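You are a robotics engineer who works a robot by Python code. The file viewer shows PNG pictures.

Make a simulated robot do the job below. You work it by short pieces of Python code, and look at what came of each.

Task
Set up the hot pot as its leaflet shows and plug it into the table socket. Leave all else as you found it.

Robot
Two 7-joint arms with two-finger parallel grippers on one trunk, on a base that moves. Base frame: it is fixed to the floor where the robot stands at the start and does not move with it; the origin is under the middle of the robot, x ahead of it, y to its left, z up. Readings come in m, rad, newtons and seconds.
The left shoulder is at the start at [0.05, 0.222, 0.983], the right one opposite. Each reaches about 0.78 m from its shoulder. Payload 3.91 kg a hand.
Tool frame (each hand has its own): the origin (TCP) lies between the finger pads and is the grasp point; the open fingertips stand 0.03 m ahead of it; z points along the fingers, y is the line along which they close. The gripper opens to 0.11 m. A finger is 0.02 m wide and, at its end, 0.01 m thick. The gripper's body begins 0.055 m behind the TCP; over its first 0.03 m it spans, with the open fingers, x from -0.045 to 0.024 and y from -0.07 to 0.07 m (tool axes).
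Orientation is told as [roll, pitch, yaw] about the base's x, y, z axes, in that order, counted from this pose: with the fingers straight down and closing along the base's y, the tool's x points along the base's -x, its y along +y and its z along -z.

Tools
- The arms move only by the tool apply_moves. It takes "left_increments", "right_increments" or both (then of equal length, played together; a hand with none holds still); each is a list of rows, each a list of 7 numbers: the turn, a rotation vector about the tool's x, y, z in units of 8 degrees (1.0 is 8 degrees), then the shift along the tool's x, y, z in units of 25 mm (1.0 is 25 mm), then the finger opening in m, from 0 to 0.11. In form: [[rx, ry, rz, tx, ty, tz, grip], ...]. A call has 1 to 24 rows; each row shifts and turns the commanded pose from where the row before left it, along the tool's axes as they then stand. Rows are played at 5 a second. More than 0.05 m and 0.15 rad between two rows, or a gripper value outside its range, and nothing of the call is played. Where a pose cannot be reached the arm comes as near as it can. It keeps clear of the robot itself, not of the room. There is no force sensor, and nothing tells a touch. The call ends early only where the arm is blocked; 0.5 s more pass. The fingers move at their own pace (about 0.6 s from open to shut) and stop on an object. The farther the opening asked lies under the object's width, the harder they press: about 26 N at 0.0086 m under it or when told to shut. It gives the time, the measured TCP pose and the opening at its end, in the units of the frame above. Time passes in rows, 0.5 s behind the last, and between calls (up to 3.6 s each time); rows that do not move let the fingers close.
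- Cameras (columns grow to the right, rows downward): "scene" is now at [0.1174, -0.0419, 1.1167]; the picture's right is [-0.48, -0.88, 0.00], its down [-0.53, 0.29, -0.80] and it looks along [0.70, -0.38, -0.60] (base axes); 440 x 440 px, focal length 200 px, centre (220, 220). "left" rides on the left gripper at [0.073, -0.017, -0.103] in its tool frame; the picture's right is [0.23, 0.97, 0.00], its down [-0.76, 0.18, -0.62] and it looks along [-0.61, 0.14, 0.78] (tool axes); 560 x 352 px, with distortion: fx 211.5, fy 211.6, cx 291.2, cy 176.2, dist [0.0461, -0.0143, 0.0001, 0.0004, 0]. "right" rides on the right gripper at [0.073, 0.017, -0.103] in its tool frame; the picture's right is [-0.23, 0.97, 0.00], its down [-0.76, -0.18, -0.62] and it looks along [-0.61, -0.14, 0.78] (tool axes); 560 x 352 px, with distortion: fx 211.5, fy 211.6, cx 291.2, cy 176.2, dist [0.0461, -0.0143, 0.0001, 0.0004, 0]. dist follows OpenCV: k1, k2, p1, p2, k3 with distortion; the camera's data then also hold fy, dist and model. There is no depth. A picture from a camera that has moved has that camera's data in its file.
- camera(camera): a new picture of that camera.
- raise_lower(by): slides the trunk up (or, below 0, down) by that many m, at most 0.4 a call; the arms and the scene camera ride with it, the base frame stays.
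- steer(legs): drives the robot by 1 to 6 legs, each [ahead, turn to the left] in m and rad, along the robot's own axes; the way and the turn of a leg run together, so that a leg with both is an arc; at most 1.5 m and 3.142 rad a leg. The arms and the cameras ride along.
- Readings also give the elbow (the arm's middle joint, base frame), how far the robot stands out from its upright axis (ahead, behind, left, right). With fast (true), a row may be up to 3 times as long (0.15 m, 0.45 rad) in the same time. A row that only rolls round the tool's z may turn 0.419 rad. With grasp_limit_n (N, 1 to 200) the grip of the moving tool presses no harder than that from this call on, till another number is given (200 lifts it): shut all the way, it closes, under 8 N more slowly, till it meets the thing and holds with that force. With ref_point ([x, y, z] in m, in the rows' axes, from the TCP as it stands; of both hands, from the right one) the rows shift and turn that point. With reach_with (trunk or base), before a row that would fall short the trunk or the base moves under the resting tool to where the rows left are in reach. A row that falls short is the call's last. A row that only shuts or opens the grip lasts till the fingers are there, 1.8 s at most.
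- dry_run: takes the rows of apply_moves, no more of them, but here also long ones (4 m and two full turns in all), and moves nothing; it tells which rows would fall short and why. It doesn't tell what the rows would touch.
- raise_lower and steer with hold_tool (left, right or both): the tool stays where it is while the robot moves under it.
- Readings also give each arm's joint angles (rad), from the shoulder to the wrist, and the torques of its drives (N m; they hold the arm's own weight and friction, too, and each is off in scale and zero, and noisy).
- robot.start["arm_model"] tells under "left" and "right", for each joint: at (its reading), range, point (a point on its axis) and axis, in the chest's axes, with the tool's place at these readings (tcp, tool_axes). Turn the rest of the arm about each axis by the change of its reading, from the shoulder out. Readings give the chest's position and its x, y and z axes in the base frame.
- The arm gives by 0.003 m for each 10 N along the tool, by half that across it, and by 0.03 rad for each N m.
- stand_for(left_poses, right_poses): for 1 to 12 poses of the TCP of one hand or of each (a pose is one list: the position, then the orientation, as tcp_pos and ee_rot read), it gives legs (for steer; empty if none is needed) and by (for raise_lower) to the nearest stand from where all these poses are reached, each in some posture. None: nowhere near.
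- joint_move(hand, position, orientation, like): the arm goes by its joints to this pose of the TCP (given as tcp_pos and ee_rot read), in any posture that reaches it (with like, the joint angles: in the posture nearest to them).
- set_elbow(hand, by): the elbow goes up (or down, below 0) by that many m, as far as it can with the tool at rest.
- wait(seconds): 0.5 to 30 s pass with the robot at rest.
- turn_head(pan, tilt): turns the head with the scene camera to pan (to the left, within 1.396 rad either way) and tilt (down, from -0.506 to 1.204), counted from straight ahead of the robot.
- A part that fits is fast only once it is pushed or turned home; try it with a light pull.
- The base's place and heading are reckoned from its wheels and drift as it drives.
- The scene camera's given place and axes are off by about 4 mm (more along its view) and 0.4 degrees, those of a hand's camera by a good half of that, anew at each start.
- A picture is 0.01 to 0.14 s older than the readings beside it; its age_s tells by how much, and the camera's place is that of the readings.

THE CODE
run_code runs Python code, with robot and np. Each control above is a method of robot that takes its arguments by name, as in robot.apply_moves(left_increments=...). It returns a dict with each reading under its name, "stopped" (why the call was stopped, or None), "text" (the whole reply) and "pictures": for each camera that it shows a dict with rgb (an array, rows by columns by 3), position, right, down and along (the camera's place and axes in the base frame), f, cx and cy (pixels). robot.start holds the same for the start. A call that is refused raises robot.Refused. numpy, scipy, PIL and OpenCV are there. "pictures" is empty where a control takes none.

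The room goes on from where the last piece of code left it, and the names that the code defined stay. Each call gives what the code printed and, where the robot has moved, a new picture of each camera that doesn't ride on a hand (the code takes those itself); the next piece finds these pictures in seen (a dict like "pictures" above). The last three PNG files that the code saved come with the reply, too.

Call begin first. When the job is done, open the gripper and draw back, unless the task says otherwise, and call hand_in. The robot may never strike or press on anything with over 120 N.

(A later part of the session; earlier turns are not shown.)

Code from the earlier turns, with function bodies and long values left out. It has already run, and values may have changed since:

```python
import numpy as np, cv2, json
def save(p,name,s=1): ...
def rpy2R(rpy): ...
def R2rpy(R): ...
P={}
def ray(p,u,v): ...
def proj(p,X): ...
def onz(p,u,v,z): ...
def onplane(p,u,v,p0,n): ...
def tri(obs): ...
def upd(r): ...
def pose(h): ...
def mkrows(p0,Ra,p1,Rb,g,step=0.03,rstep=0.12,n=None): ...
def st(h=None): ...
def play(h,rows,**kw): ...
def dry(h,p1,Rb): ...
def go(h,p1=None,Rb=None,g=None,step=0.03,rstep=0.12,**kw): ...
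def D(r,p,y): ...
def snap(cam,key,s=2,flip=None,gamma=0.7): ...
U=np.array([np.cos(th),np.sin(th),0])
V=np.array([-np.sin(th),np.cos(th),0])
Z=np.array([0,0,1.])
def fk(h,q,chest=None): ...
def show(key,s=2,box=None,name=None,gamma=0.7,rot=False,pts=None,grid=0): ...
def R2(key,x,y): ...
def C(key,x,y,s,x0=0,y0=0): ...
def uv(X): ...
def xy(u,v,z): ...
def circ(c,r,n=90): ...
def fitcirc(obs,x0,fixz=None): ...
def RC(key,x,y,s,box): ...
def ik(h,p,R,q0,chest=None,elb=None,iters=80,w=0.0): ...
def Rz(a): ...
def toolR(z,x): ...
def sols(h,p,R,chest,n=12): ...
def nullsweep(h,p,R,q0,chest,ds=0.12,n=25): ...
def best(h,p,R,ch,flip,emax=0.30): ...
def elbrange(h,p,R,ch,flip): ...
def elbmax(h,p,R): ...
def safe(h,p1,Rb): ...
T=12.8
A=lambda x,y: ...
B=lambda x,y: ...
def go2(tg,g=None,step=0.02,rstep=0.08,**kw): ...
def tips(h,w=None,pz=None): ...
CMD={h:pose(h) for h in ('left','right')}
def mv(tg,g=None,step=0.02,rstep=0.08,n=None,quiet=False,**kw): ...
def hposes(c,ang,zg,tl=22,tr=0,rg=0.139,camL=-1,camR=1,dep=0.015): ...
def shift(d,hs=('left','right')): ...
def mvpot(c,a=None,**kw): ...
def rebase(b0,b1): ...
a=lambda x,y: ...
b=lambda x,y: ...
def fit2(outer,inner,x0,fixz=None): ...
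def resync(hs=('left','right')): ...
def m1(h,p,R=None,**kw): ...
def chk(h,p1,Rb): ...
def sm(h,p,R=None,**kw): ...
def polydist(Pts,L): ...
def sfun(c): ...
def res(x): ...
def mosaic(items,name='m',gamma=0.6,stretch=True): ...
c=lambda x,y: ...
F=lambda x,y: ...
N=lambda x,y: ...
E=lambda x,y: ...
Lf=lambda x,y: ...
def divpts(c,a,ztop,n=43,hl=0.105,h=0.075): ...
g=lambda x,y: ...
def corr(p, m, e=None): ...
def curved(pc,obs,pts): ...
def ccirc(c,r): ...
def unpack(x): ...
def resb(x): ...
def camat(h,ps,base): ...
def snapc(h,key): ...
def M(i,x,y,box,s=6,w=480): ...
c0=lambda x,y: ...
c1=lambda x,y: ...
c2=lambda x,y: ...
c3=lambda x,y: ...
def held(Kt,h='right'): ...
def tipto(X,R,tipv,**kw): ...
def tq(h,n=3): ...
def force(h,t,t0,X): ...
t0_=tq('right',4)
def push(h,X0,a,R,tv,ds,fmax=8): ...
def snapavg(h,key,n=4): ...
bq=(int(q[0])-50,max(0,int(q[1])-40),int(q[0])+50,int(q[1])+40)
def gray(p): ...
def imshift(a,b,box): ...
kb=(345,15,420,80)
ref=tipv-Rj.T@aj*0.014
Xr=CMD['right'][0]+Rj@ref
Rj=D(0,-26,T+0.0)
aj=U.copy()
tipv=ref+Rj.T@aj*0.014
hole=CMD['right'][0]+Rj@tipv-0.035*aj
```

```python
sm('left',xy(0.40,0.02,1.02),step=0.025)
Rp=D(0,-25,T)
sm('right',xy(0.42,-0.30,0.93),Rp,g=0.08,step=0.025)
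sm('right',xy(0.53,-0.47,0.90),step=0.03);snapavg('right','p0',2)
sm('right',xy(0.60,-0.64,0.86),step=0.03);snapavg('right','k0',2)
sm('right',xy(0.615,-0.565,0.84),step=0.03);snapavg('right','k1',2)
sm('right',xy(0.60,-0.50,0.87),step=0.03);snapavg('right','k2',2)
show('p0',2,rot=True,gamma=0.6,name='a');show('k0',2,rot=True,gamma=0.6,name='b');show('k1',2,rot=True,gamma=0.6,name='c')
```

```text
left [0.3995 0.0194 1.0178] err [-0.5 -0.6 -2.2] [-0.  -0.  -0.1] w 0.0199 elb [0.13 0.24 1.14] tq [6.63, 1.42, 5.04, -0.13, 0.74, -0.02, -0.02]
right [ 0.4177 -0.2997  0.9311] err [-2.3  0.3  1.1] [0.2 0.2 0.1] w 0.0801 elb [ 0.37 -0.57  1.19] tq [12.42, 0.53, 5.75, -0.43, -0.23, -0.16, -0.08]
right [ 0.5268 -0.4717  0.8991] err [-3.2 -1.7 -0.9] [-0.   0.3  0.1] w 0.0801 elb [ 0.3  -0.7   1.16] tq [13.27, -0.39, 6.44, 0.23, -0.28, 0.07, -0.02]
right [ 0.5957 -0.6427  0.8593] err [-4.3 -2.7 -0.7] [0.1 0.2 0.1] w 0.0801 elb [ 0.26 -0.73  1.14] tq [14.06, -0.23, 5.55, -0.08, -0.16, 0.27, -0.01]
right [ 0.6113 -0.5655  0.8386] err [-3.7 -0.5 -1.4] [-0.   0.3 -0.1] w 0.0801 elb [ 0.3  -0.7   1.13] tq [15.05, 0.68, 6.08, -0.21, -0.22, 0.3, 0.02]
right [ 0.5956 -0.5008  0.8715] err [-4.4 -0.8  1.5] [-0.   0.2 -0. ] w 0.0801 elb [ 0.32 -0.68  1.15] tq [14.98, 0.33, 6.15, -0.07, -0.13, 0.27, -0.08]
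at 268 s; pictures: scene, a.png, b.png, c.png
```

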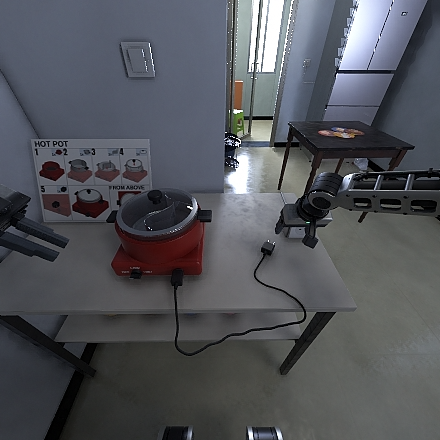

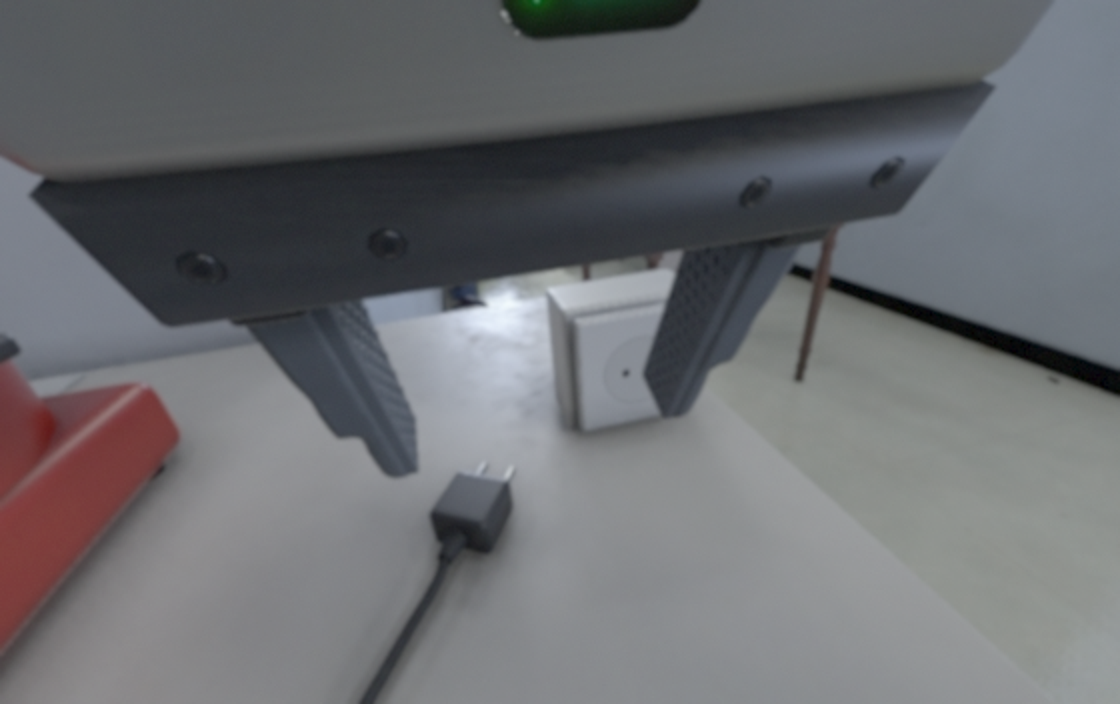

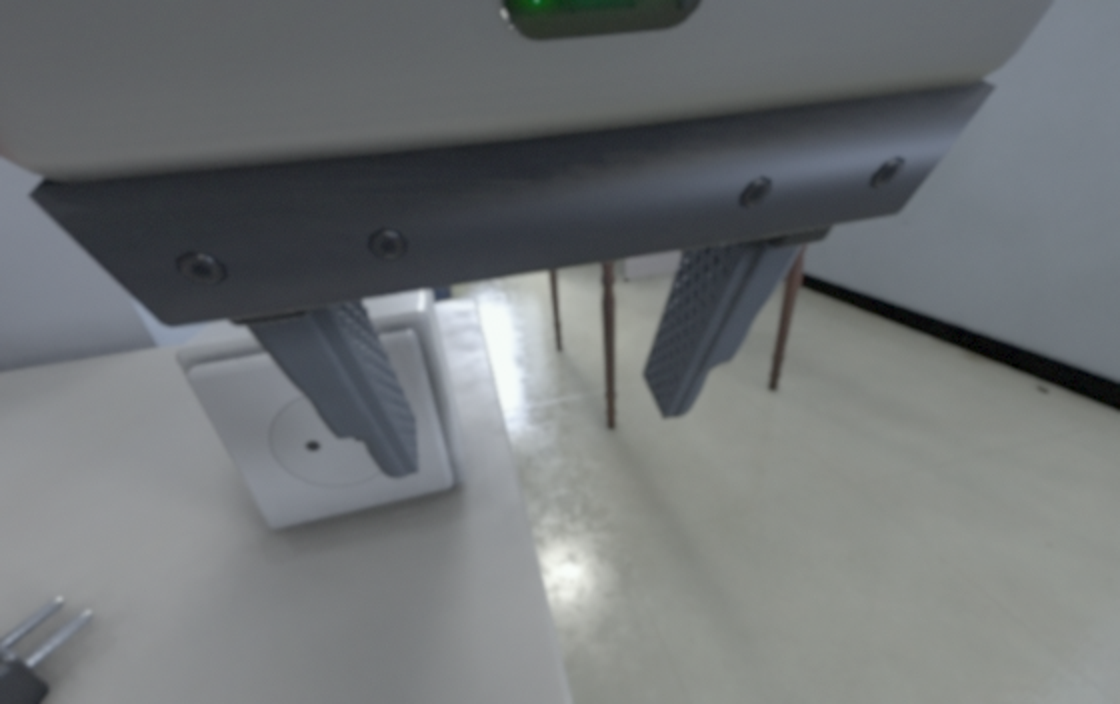

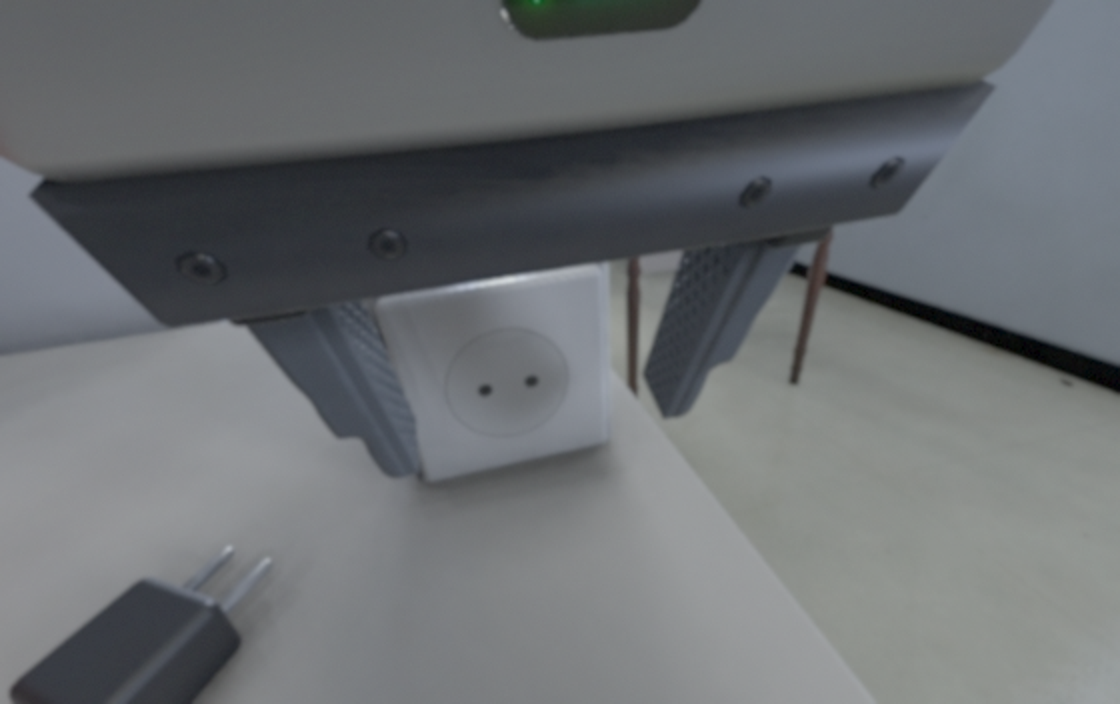

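```python
def blob(key,u,v,r=5,dark=True):
    g_=gray(P[key])
    for it in range(3):
        ui,vi=int(u),int(v);sub=g_[vi-r:vi+r+1,ui-r:ui+r+1];bg=np.median(np.r_[sub[0],sub[-1],sub[:,0],sub[:,-1]])
        w=(bg-sub) if dark else (sub-bg);w=np.clip(w-0.25*w.max(),0,None);yy,xx=np.mgrid[vi-r:vi+r+1,ui-r:ui+r+1]
        u,v=(w*xx).sum()/w.sum()+0.5,(w*yy).sum()/w.sum()+0.5
    return (key,float(u),float(v))
hl=[blob(*R2('p0',626,373)),blob(*R2('k0',313,446)),blob(*R2('k1',485,390))]
HL,e=tri(hl);print(uv(HL),e)
q=proj(P['k2'],[HL,HL-0.019*V]);print(q)
sm('right',xy(0.59,-0.43,0.86),step=0.025);snapavg('right','p1',2)
sm('right',xy(0.635,-0.465,0.855),D(0,-25,T-20),step=0.02);snapavg('right','p2',2)
sm('right',xy(0.61,-0.47,0.83),D(0,-25,T-20),step=0.02);snapavg('right','p3',2)
show('k2',3,box=(120,0,460,220),gamma=0.6,name='a')
Xp=onz(P['p0'],*R2('p0',475,505)[1:],0.78);print(uv(Xp))
BX={}
for k in ('p0','p1','p2','p3'):
    q=proj(P[k],Xp)[0];BX[k]=(int(q[0])-42,max(0,int(q[1])-45),int(q[0])+42,max(0,int(q[1])-45)+105)
print(BX)
mosaic([(k,BX[k],8,None) for k in ('p0','p1')],'b');mosaic([(k,BX[k],8,None) for k in ('p2','p3')],'c')
```

```text
[ 0.6528 -0.5491  0.814 ] [0.0007, 0.0003, 0.0003]
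[[247.9353 151.6023]
 [229.6138 155.2832]]
right [ 0.5861 -0.4293  0.8598] err [-3.9  0.7 -0.2] [-0.1  0.2 -0.1] w 0.0801 elb [ 0.34 -0.64  1.14] tq [14.77, 0.42, 5.73, 0.16, -0.23, 0.32, -0.04]
right [ 0.6302 -0.4662  0.8544] err [-4.8 -1.2 -0.6] [ 0.3  0.2 -0.4] w 0.0801 elb [ 0.35 -0.62  1.13] tq [16.48, -0.39, 5.39, -0.27, -0.24, 0.06, 0.04]
right [ 0.6049 -0.4712  0.8273] err [-5.1 -1.2 -2.7] [ 0.3  0.2 -0.4] w 0.0801 elb [ 0.35 -0.63  1.13] tq [15.79, -0.17, 5.49, -0.44, -0.21, 0.02, -0.07]
[ 0.6022 -0.4376  0.78  ]
{'p0': (280, 54, 364, 159), 'p1': (234, 46, 318, 151), 'p2': (247, 0, 331, 105), 'p3': (280, 28, 364, 133)}
at 271 s; pictures: scene, a.png, b.png, c.png
```

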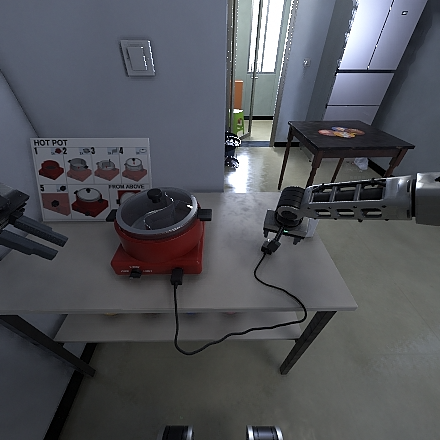

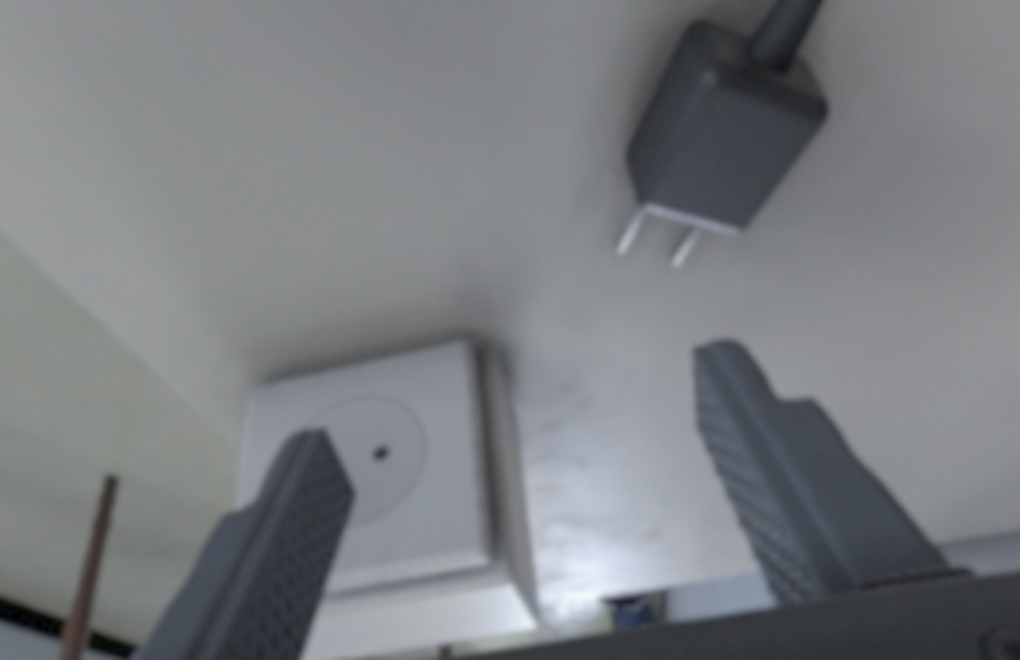

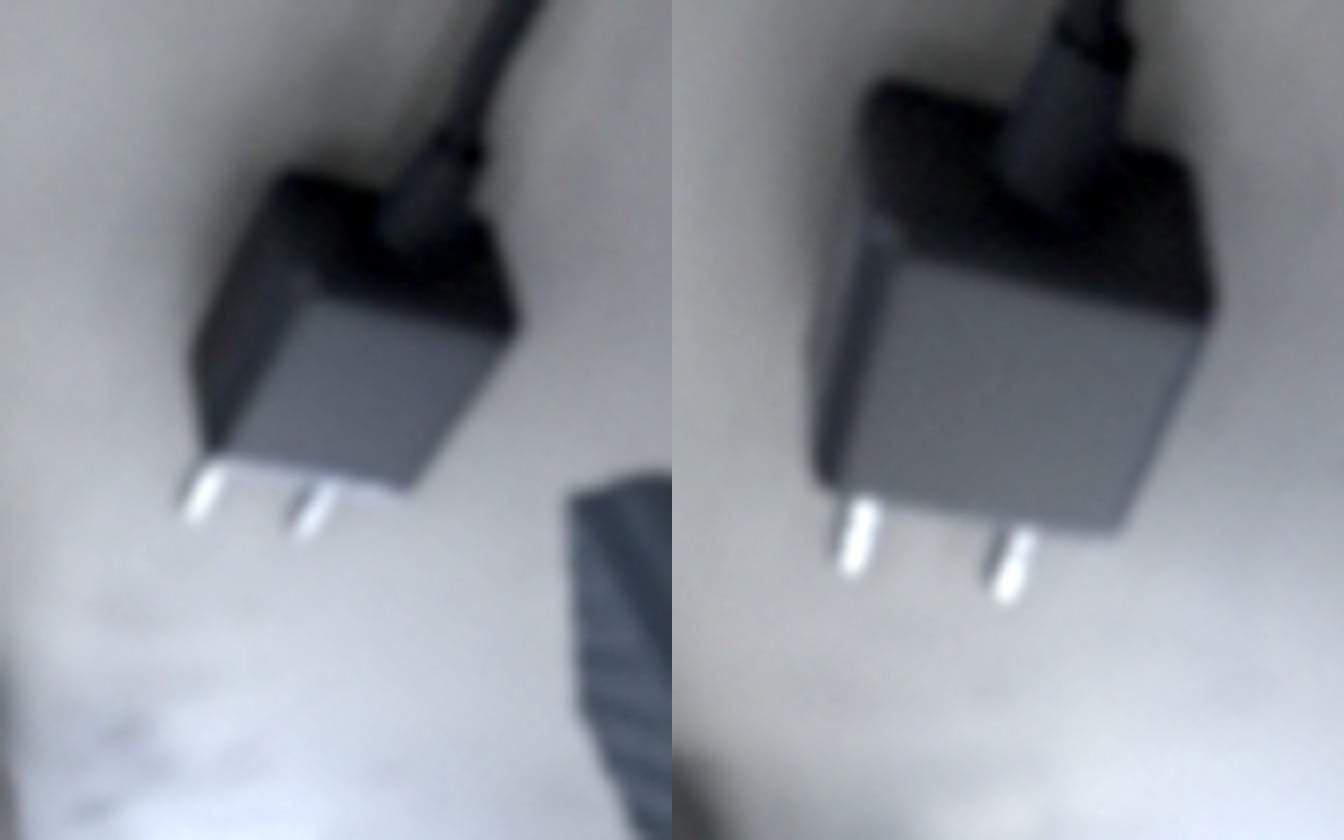

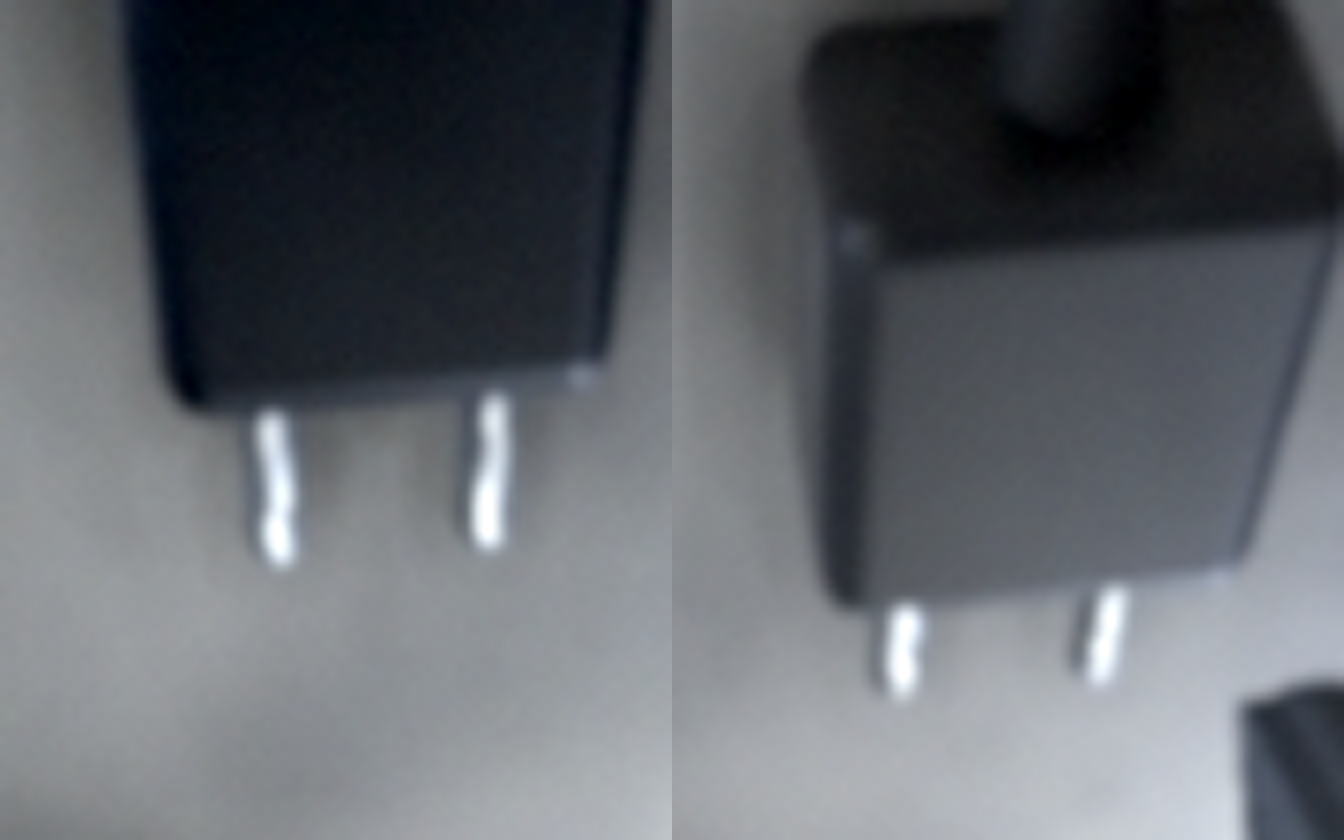

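```python
p0=lambda x,y:C('p0',x,y,8,280,54);p1=lambda x,y:C('p1',x-672,y,8,234,46);p2=lambda x,y:C('p2',x,y,8,247,0);p3=lambda x,y:C('p3',x-672,y,8,280,28);k2=lambda x,y:C('k2',x,y,3,120,0)
K={}
for n,o in dict(tipR=[p0(192,520),p1(850,575),p2(280,566),p3(900,696),k2(620,253),R2('k1',269,559),R2('k0',91,612)],tipL=[p0(300,536),p1(1003,601),p2(487,550),p3(1097,684),k2(676,266),R2('k1',231,547),R2('k0',61,598)],
  rr=[p0(320,298),p1(903,257),p3(878,265),k2(718,85)],rl=[p0(510,335),p1(1203,322),p3(1330,222),k2(824,115)],fr=[p0(225,455),p1(843,490),p2(205,395),p3(865,600),k2(648,207)],fl=[p0(412,492),p1(1120,533),p2(590,372),p3(1237,570),k2(740,233)],br=[p0(285,170),p1(875,78),p3(815,35),k2(695,18)]).items():
    X,e=tri(o);K[n]=X;print(n,uv(X),e)
ctr=(K['rr']+K['rl']+K['fr']+K['fl'])/4;ax=(K['fr']+K['fl']-K['rr']-K['rl'])/2;ang=lambda a:np.degrees(np.arctan2(a@V,a@U))
tp=(K['tipR']+K['tipL'])/2
print(uv(ctr),uv(ax),ang(ax),ang(tp-ctr),ang(K['tipL']-K['tipR'])-90,ang(K['rl']+K['fl']-K['rr']-K['fr'])-90,np.linalg.norm(K['tipL']-K['tipR']))
hl=[blob(*R2('p0',626,373)),blob(*R2('k0',313,446)),blob(*R2('k1',485,390)),blob(*k2(380,453))]
HL,e=tri(hl);print('HL',uv(HL),e)
HR=onplane(P['k1'],*blob(*R2('k1',531,381))[1:],HL,U);HL1=onplane(P['k1'],*hl[2][1:],HL,U);print('HR',uv(HR),uv(HL1))
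for k,o in dict(k0=[R2('k0',276,528),R2('k0',452,486)],k1=[R2('k1',430,482),R2('k1',606,441)],k2=[k2(468,340),k2(255,387)]).items():
    a_,b_=[uv(onz(P[kk],u,v,0.772)) for kk,u,v in o];print(k,a_,b_,np.degrees(np.arctan2(b_[0]-a_[0],a_[1]-b_[1])))
```

```text
tipR [ 0.631  -0.4634  0.7754] [0.001, 0.0021, 0.0014, 0.0021, 0.0014, 0.0009, 0.0011]
tipL [ 0.641  -0.4469  0.7755] [0.0006, 0.0022, 0.0015, 0.0023, 0.0012, 0.0008, 0.0008]
rr [ 0.5839 -0.4414  0.7861] [0.0016, 0.0017, 0.0015, 0.0012]
rl [ 0.5992 -0.4159  0.7851] [0.0008, 0.0016, 0.0025, 0.0017]
fr [ 0.6104 -0.4567  0.7841] [0.001, 0.0021, 0.0014, 0.0017, 0.001]
fl [ 0.6281 -0.4303  0.7824] [0.0014, 0.0017, 0.0011, 0.0022, 0.0017]
br [ 0.581  -0.4422  0.7645] [0.0012, 0.0019, 0.0016, 0.0009]
[ 0.6054 -0.4361  0.7844] [ 0.0277 -0.0149 -0.0023] -28.177039137174592 -31.945361743275097 -31.06951844866461 -32.31619849073809 0.019307439484473374
HL [ 0.6521 -0.5493  0.8142] [0.0009, 0.0002, 0.0003, 0.0006]
HR [ 0.6521 -0.568   0.814 ] [ 0.6521 -0.5491  0.8139]
k0 [ 0.6551 -0.5199  0.772 ] [ 0.6561 -0.6001  0.772 ] 0.7146150756717736
k1 [ 0.6545 -0.5187  0.772 ] [ 0.6561 -0.6003  0.772 ] 1.0917461366181325
k2 [ 0.6545 -0.5186  0.772 ] [ 0.6543 -0.5991  0.772 ] -0.10566087228981662
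at 271 s; pictures: none, as the robot has not moved
```

```python
Rq=D(0,-25,T-31.5);dq=Rz(np.radians(-31.5))@U
pgp=np.r_[ctr[:2],0.7995]-0.0135*dq
sm('right',pgp-0.014*dq+0.035*Z,Rq,g=0.06,step=0.015)
snapavg('right','p4',2)
show('p4',7,box=(215,40,375,190),name='a',gamma=0.55,pts=np.r_[list(K.values()),tips('right',pz=CMD['right'])])
```

```text
right [ 0.5783 -0.4233  0.8328] err [-3.7 -1.6 -1.7] [ 0.3 -0.  -0.1] w 0.0602 elb [ 0.36 -0.6   1.13] tq [15.24, 0.53, 5.0, 0.3, -0.41, -0.01, -0.03]
at 272 s; pictures: scene, a.png
```

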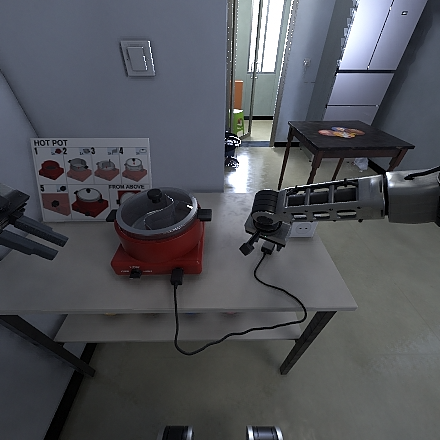

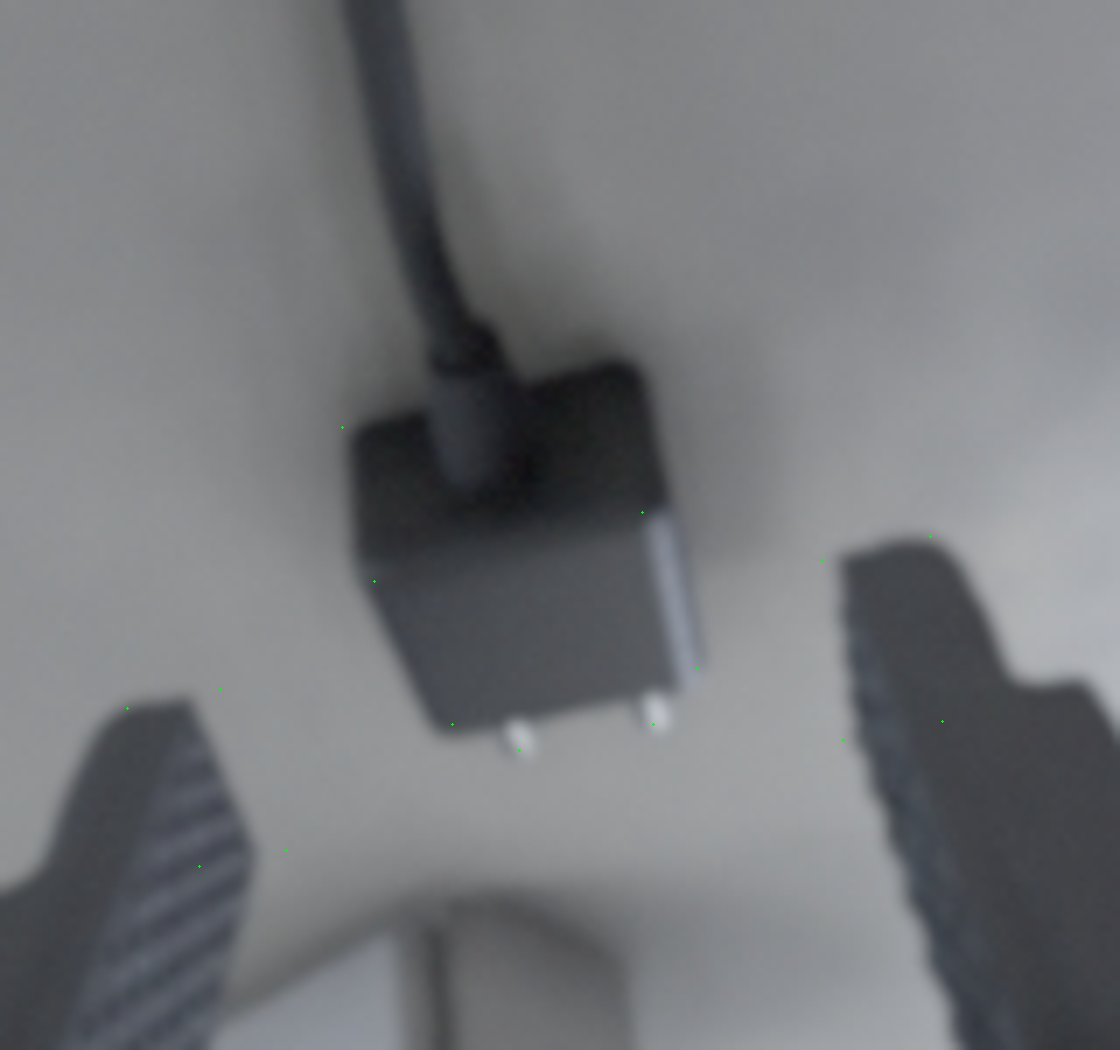

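```python
Rq=D(0,-10,T-31.5)
pgp=np.r_[ctr[:2],0.8005]-0.005*dq
sm('right',pgp-0.005*dq+0.04*Z,Rq,step=0.015,rstep=0.06);snapavg('right','p5',2)
m1('right',pgp,Rq,step=0.008);snapavg('right','p6',2)
mosaic([('p5',(240,60,350,190),6,list(K.values())),('p6',(240,80,350,210),6,np.r_[list(K.values()),tips('right',pz=CMD['right'])])],'a')
```

```text
right [ 0.592  -0.4311  0.8393] err [-4.9 -0.2 -1.2] [ 0.2  0.1 -0.1] w 0.0602 elb [ 0.36 -0.6   1.12] tq [15.97, 0.4, 5.32, 0.19, -0.19, 0.14, -0.02]
right [ 0.597  -0.4348  0.8004] err [-4.1 -1.3 -0.1] [ 0.1  0.1 -0.1] w 0.0602 elb [ 0.36 -0.59  1.09] tq [16.51, 0.43, 4.8, 0.05, -0.12, 0.15, -0.02]
at 275 s; pictures: scene, a.png
```

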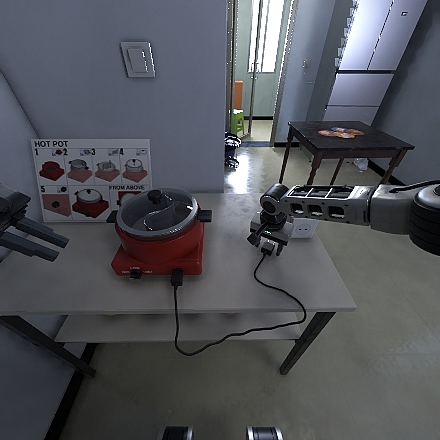

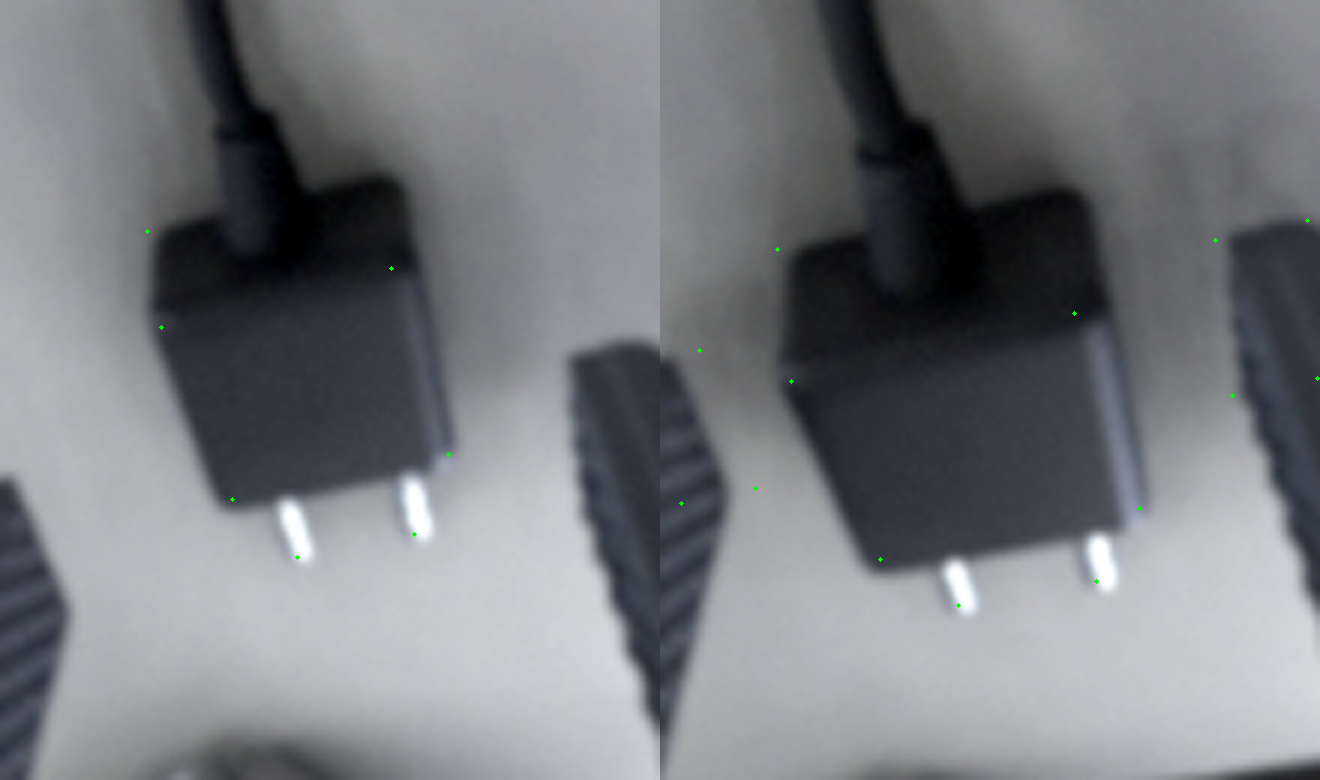

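```python
pgp0=pgp.copy();pgp=pgp+Rq@np.array([0,0.0018,0])
m1('right',pgp,Rq)
m1('right',pgp,Rq,g=0.0,n=1);snapavg('right','p7',2)
m1('right',pgp+0.038*Z,Rq,step=0.008);snapavg('right','p8',2)
mosaic([('p7',(240,80,350,210),6,None),('p8',(240,80,350,210),6,None)],'a')
```

```text
right [ 0.5978 -0.4329  0.799 ] err [-4.2 -1.  -1.5] [ 0.2  0.  -0.1] w 0.0602 elb [ 0.36 -0.59  1.1 ] tq [15.64, -0.05, 5.19, -0.1, -0.07, 0.05, -0.08]
right [ 0.5978 -0.4328  0.7989] err [-4.3 -0.9 -1.6] [ 0.2  0.  -0.2] w 0.035 elb [ 0.36 -0.59  1.1 ] tq [16.23, 0.28, 4.88, -0.11, -0.11, 0.07, -0.04]
right [ 0.597  -0.4327  0.8387] err [-5.1 -0.8  0.2] [ 0.2  0.  -0.2] w 0.035 elb [ 0.36 -0.6   1.12] tq [16.61, -0.52, 5.42, -0.43, -0.06, 0.03, -0.06]
at 278 s; pictures: scene, a.png
```

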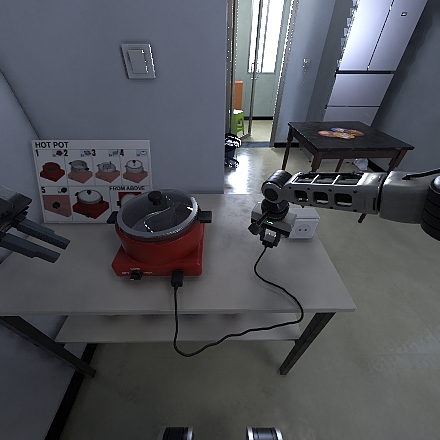

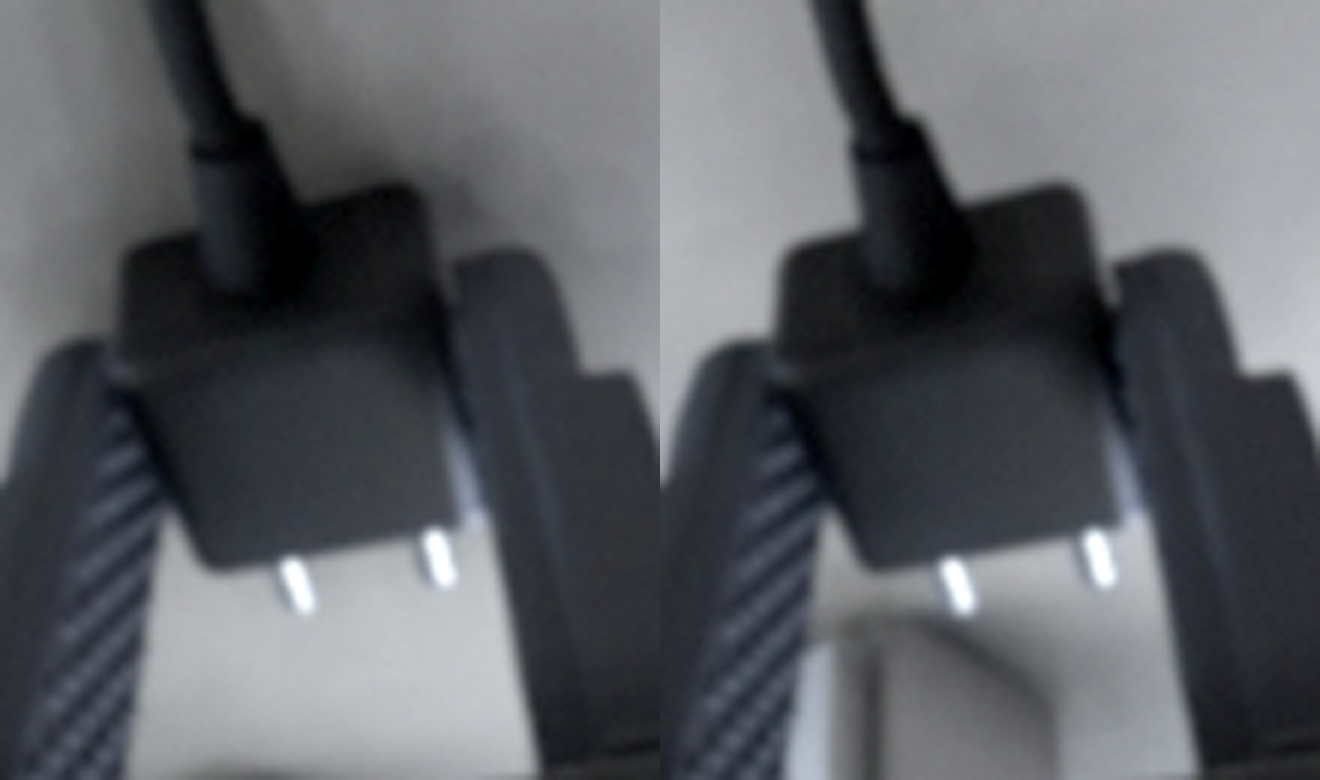

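```python
tR=onz(P['p7'],305/6+240,612/6+80,0.7755);tL=onz(P['p7'],446/6+240,586/6+80,0.7755);print(np.linalg.norm(tR-tL),ang(tL-tR)-90)
tvR=Rq.T@(tR-0.001*Z-pgp);tvL=Rq.T@(tL-0.001*Z-pgp);tv=(tvR+tvL)/2;print(tvR,tvL)
Rs=D(0,-10,T+0.3);as_=Rz(np.radians(0.3))@U;sock=(HL1+HR)/2
pre_=sock-0.022*as_-Rs@tv;print(uv(pre_))
sm('right',xy(0.585,-0.49,0.842),D(0,-10,T-15),step=0.012,rstep=0.06)
sm('right',pre_,Rs,step=0.012,rstep=0.06)
snapavg('right','k3',3)
sm('left',xy(0.44,-0.25,1.05),D(0,-45,T-65),step=0.025)
sm('left',xy(0.555,-0.42,0.94),D(0,-45,T-65),step=0.02)
snapavg('left','l30',3)
show('k3',7,box=(230,100,370,220),name='a',gamma=0.7,pts=[HL1,HR,pre_+Rs@tvR,pre_+Rs@tvL])
show('l30',2,rot=True,name='b',gamma=0.6)
```

```text
0.01982143618581196 -30.846779765440232
[-0.0373 -0.0093  0.033 ] [-0.0371  0.0105  0.0329]
[ 0.5878 -0.5595  0.84  ]
right [ 0.5823 -0.4905  0.841 ] err [-2.7 -0.5 -1. ] [-0.2  0.1 -0.2] w 0.035 elb [ 0.34 -0.65  1.13] tq [15.67, 0.11, 5.86, 0.13, -0.25, 0.24, -0.01]
right [ 0.5832 -0.5619  0.8388] err [-4.6 -2.4 -1.2] [ 0.2  0.3 -0.5] w 0.035 elb [ 0.31 -0.69  1.12] tq [14.9, -0.05, 5.54, -0.29, -0.13, 0.1, -0.04]
left [ 0.4395 -0.2502  1.0473] err [-0.5 -0.2 -2.7] [-0.  -0.2 -0.2] w 0.0199 elb [0.31 0.15 1.18] tq [9.89, 0.89, 4.92, -0.61, -0.12, 0.75, 0.01]
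left [ 0.553  -0.4209  0.9407] err [-2.  -0.9  0.7] [ 0.  -0.2 -0.2] w 0.0199 elb [ 0.39 -0.03  1.12] tq [14.93, 1.49, 5.64, -0.28, 0.09, 0.5, -0.01]
at 288 s; pictures: scene, a.png, b.png
```

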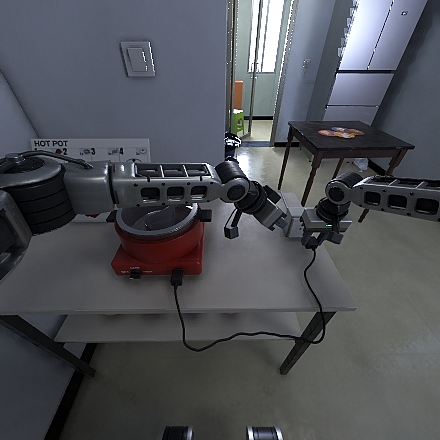

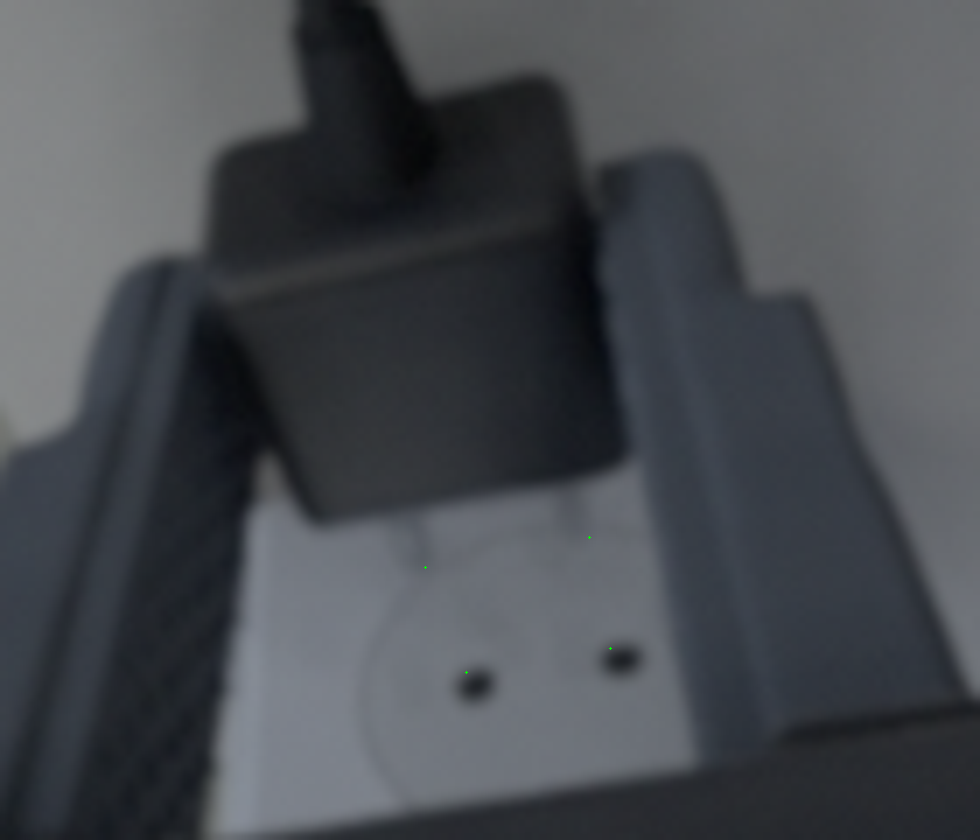

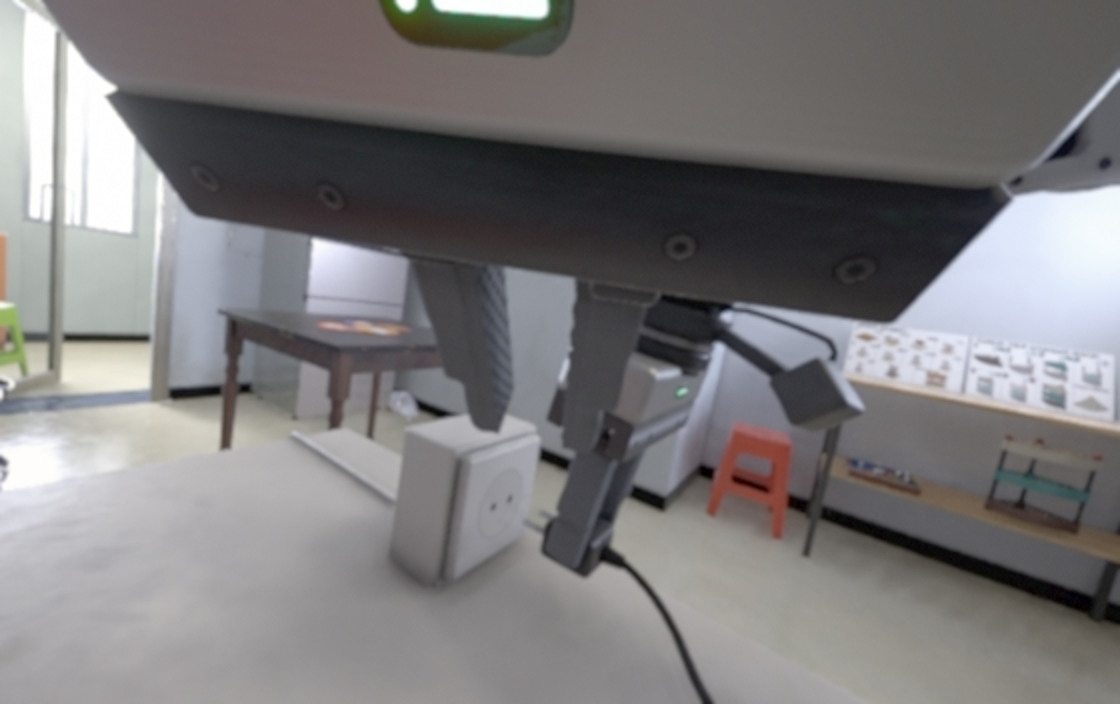

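```python
mosaic([('l30',(275,75,325,115),20,None)],'a')
mosaic([('k3',(275,160,330,205),18,None)],'b')
hL=[blob('k3',620/7+230,660/7+100,r=5),blob(*R2('l30',493,507),r=3)];hR=[blob('k3',475/7+230,684/7+100,r=5),blob(*R2('l30',510,498),r=3)]
print(hL,hR)
for o in (hL,hR): X,e=tri(o);print(uv(X),e)
```

```text
[('k3', 318.8526548391811, 194.34604078209284), ('l30', 313.277770276367, 98.46580681113969)] [('k3', 298.0441170608749, 197.98220467582638), ('l30', 305.1519628400351, 102.3458647703093)]
[ 0.6564 -0.5479  0.8112] [0.0015, 0.0015]
[ 0.6569 -0.5676  0.8108] [0.0018, 0.0018]
at 288 s; pictures: a.png, b.png
```

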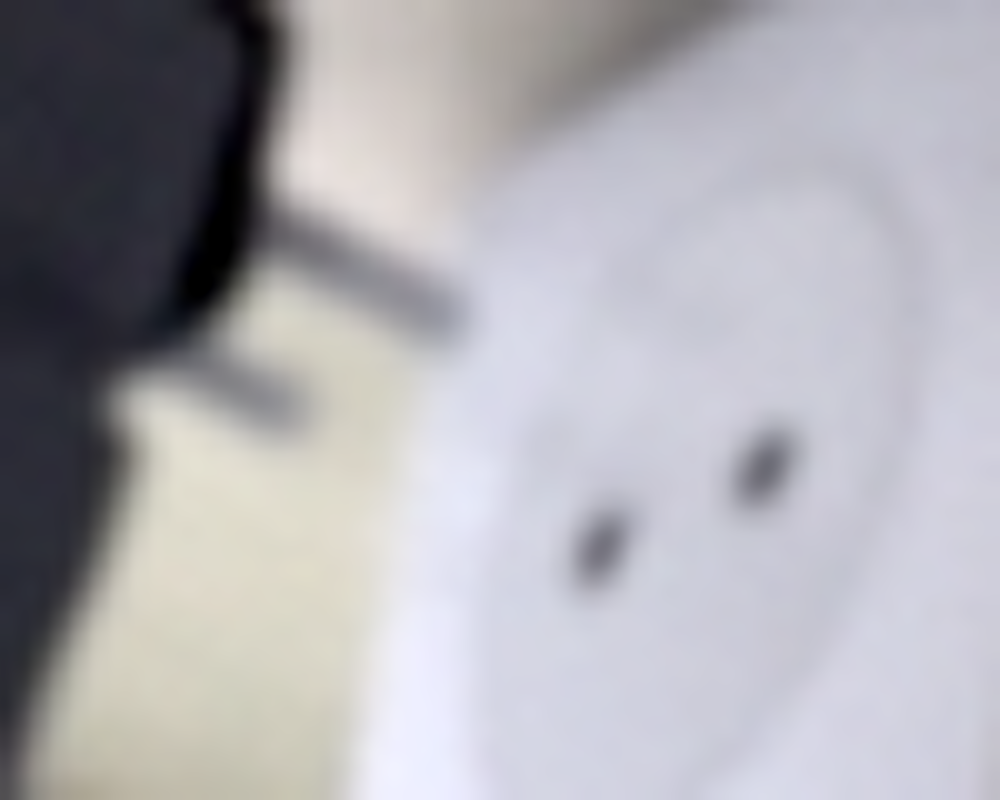

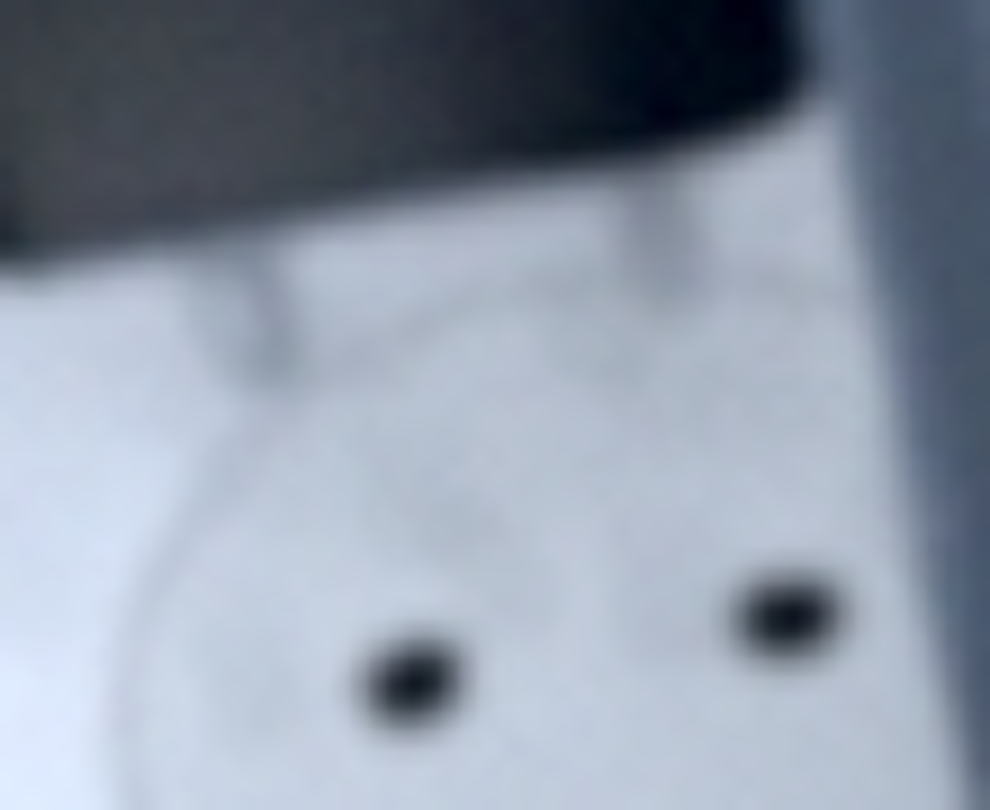

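```python
tLs,e1=tri([C('k3',672,305,18,275,160),C('l30',463,325,20,275,75)]);tRs,e2=tri([C('k3',268,380,18,275,160),C('l30',308,417,20,275,75)])
hLs=tri(hL)[0];hRs=tri(hR)[0]
print(uv(tLs),uv(tRs),e1,e2);print('L',uv(hLs-tLs)*1e3,'R',uv(hRs-tRs)*1e3)
q=proj(P['l30'],[tLs,tLs-0.014*as_]);print('pin slope model',np.degrees(np.arctan2(*(q[0]-q[1])[::-1])),'seen',np.degrees(np.arctan2(322-228,455-275)))
dlt=(hLs+hRs-tLs-tRs)/2
home=CMD['right'][0]+dlt;print(uv(home))
m1('right',home-0.006*as_,Rs,step=0.005)
snapavg('right','k4',3);snapavg('left','l31',3)
mosaic([('l31',(285,80,325,115),18,None),('k4',(280,160,330,200),15,None)],'a')
```

```text
[ 0.6311 -0.5502  0.8108] [ 0.6312 -0.5696  0.8108] [0.0016, 0.0016] [0.0017, 0.0017]
L [25.3268  2.3323  0.3771] R [25.7427  2.0005 -0.0466]
pin slope model 27.712796417949463 seen 27.57456395969438
[ 0.6133 -0.5573  0.8401]
right [ 0.6032 -0.5582  0.8395] err [-4.1 -0.8 -0.6] [ 0.2  0.2 -0.5] w 0.035 elb [ 0.32 -0.67  1.12] tq [15.62, 0.62, 5.27, 0.43, -0.15, 0.3, -0.07]
at 289 s; pictures: scene, a.png
```

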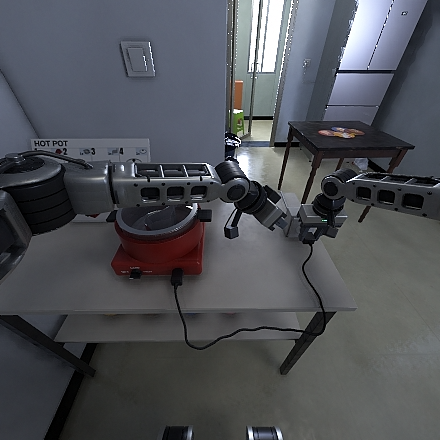

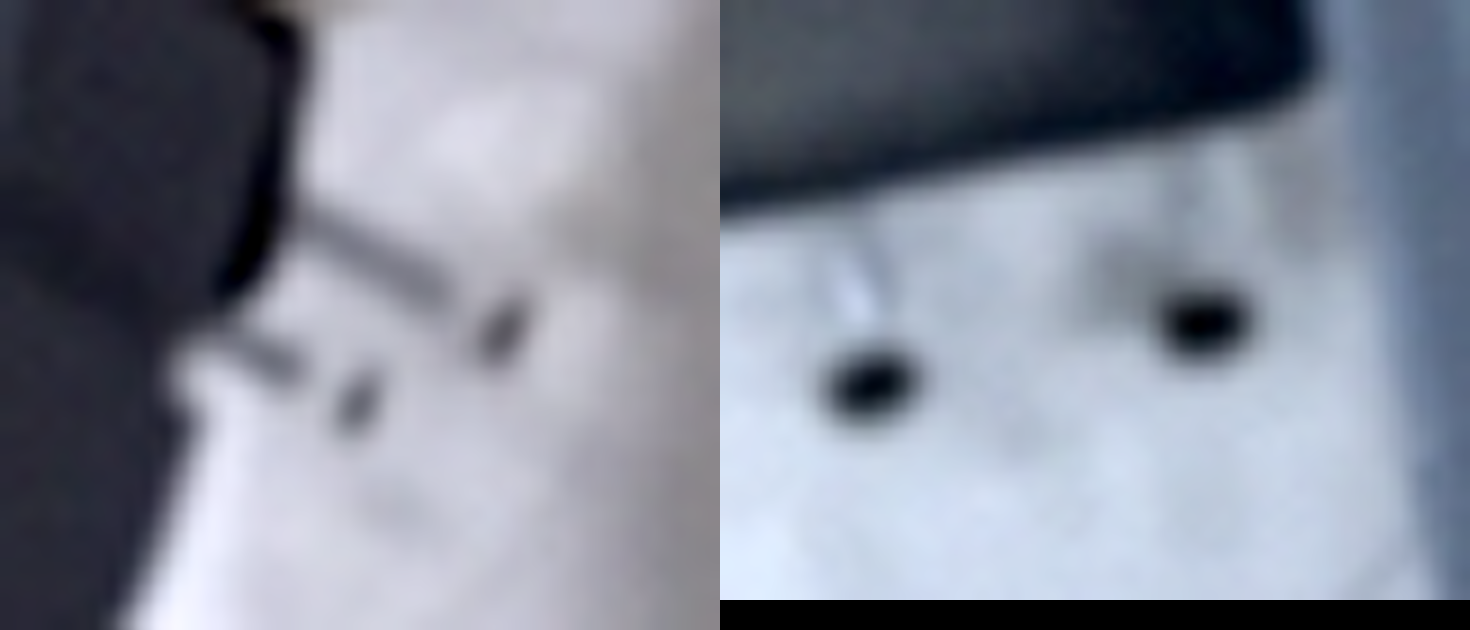

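```python
home=home-0.0004*V
m1('right',home-0.003*as_,Rs);t0_=tq('right',4);e0=uv(pose('right')[0]-CMD['right'][0])
hs=home+Rs@tv
d_=push('right',hs,as_,Rs,tv,[0.0,0.002,0.004,0.006,0.008,0.011],fmax=9)
snapavg('right','k5',2);snapavg('left','l32',2)
mosaic([('l32',(285,80,325,115),18,None),('k5',(280,160,330,200),15,None)],'a')
```

```text
right [ 0.6066 -0.5592  0.8385] err [-3.7 -1.4 -1.6] [ 0.2  0.2 -0.5] w 0.035 elb [ 0.32 -0.67  1.11] tq [15.82, 0.24, 5.49, 0.23, -0.16, 0.29, -0.02]
d 0.0 err [-3.3 -2.2 -0.3] [ 0.2  0.2 -0.5] F [-0.2 -0.2  0.2]
d 2.0 err [-4.1 -2.  -0.6] [ 0.2  0.2 -0.5] F [-0.1 -0.3  0. ]
d 4.0 err [-4.4 -2.2 -1.2] [ 0.   0.6 -0.6] F [2.3 0.2 2.4]
d 6.0 err [-5.  -1.2 -0.5] [ 0.   0.7 -0.5] F [1.5 0.4 5.6]
d 8.0 err [-4.7 -1.3 -1.9] [ 0.   0.9 -0.5] F [4.1 0.4 5.3]
d 11.0 err [-3.1 -1.6 -1.8] [ 0.   0.7 -0.4] F [4.3 1.2 3.4]
at 297 s; pictures: scene, a.png
```

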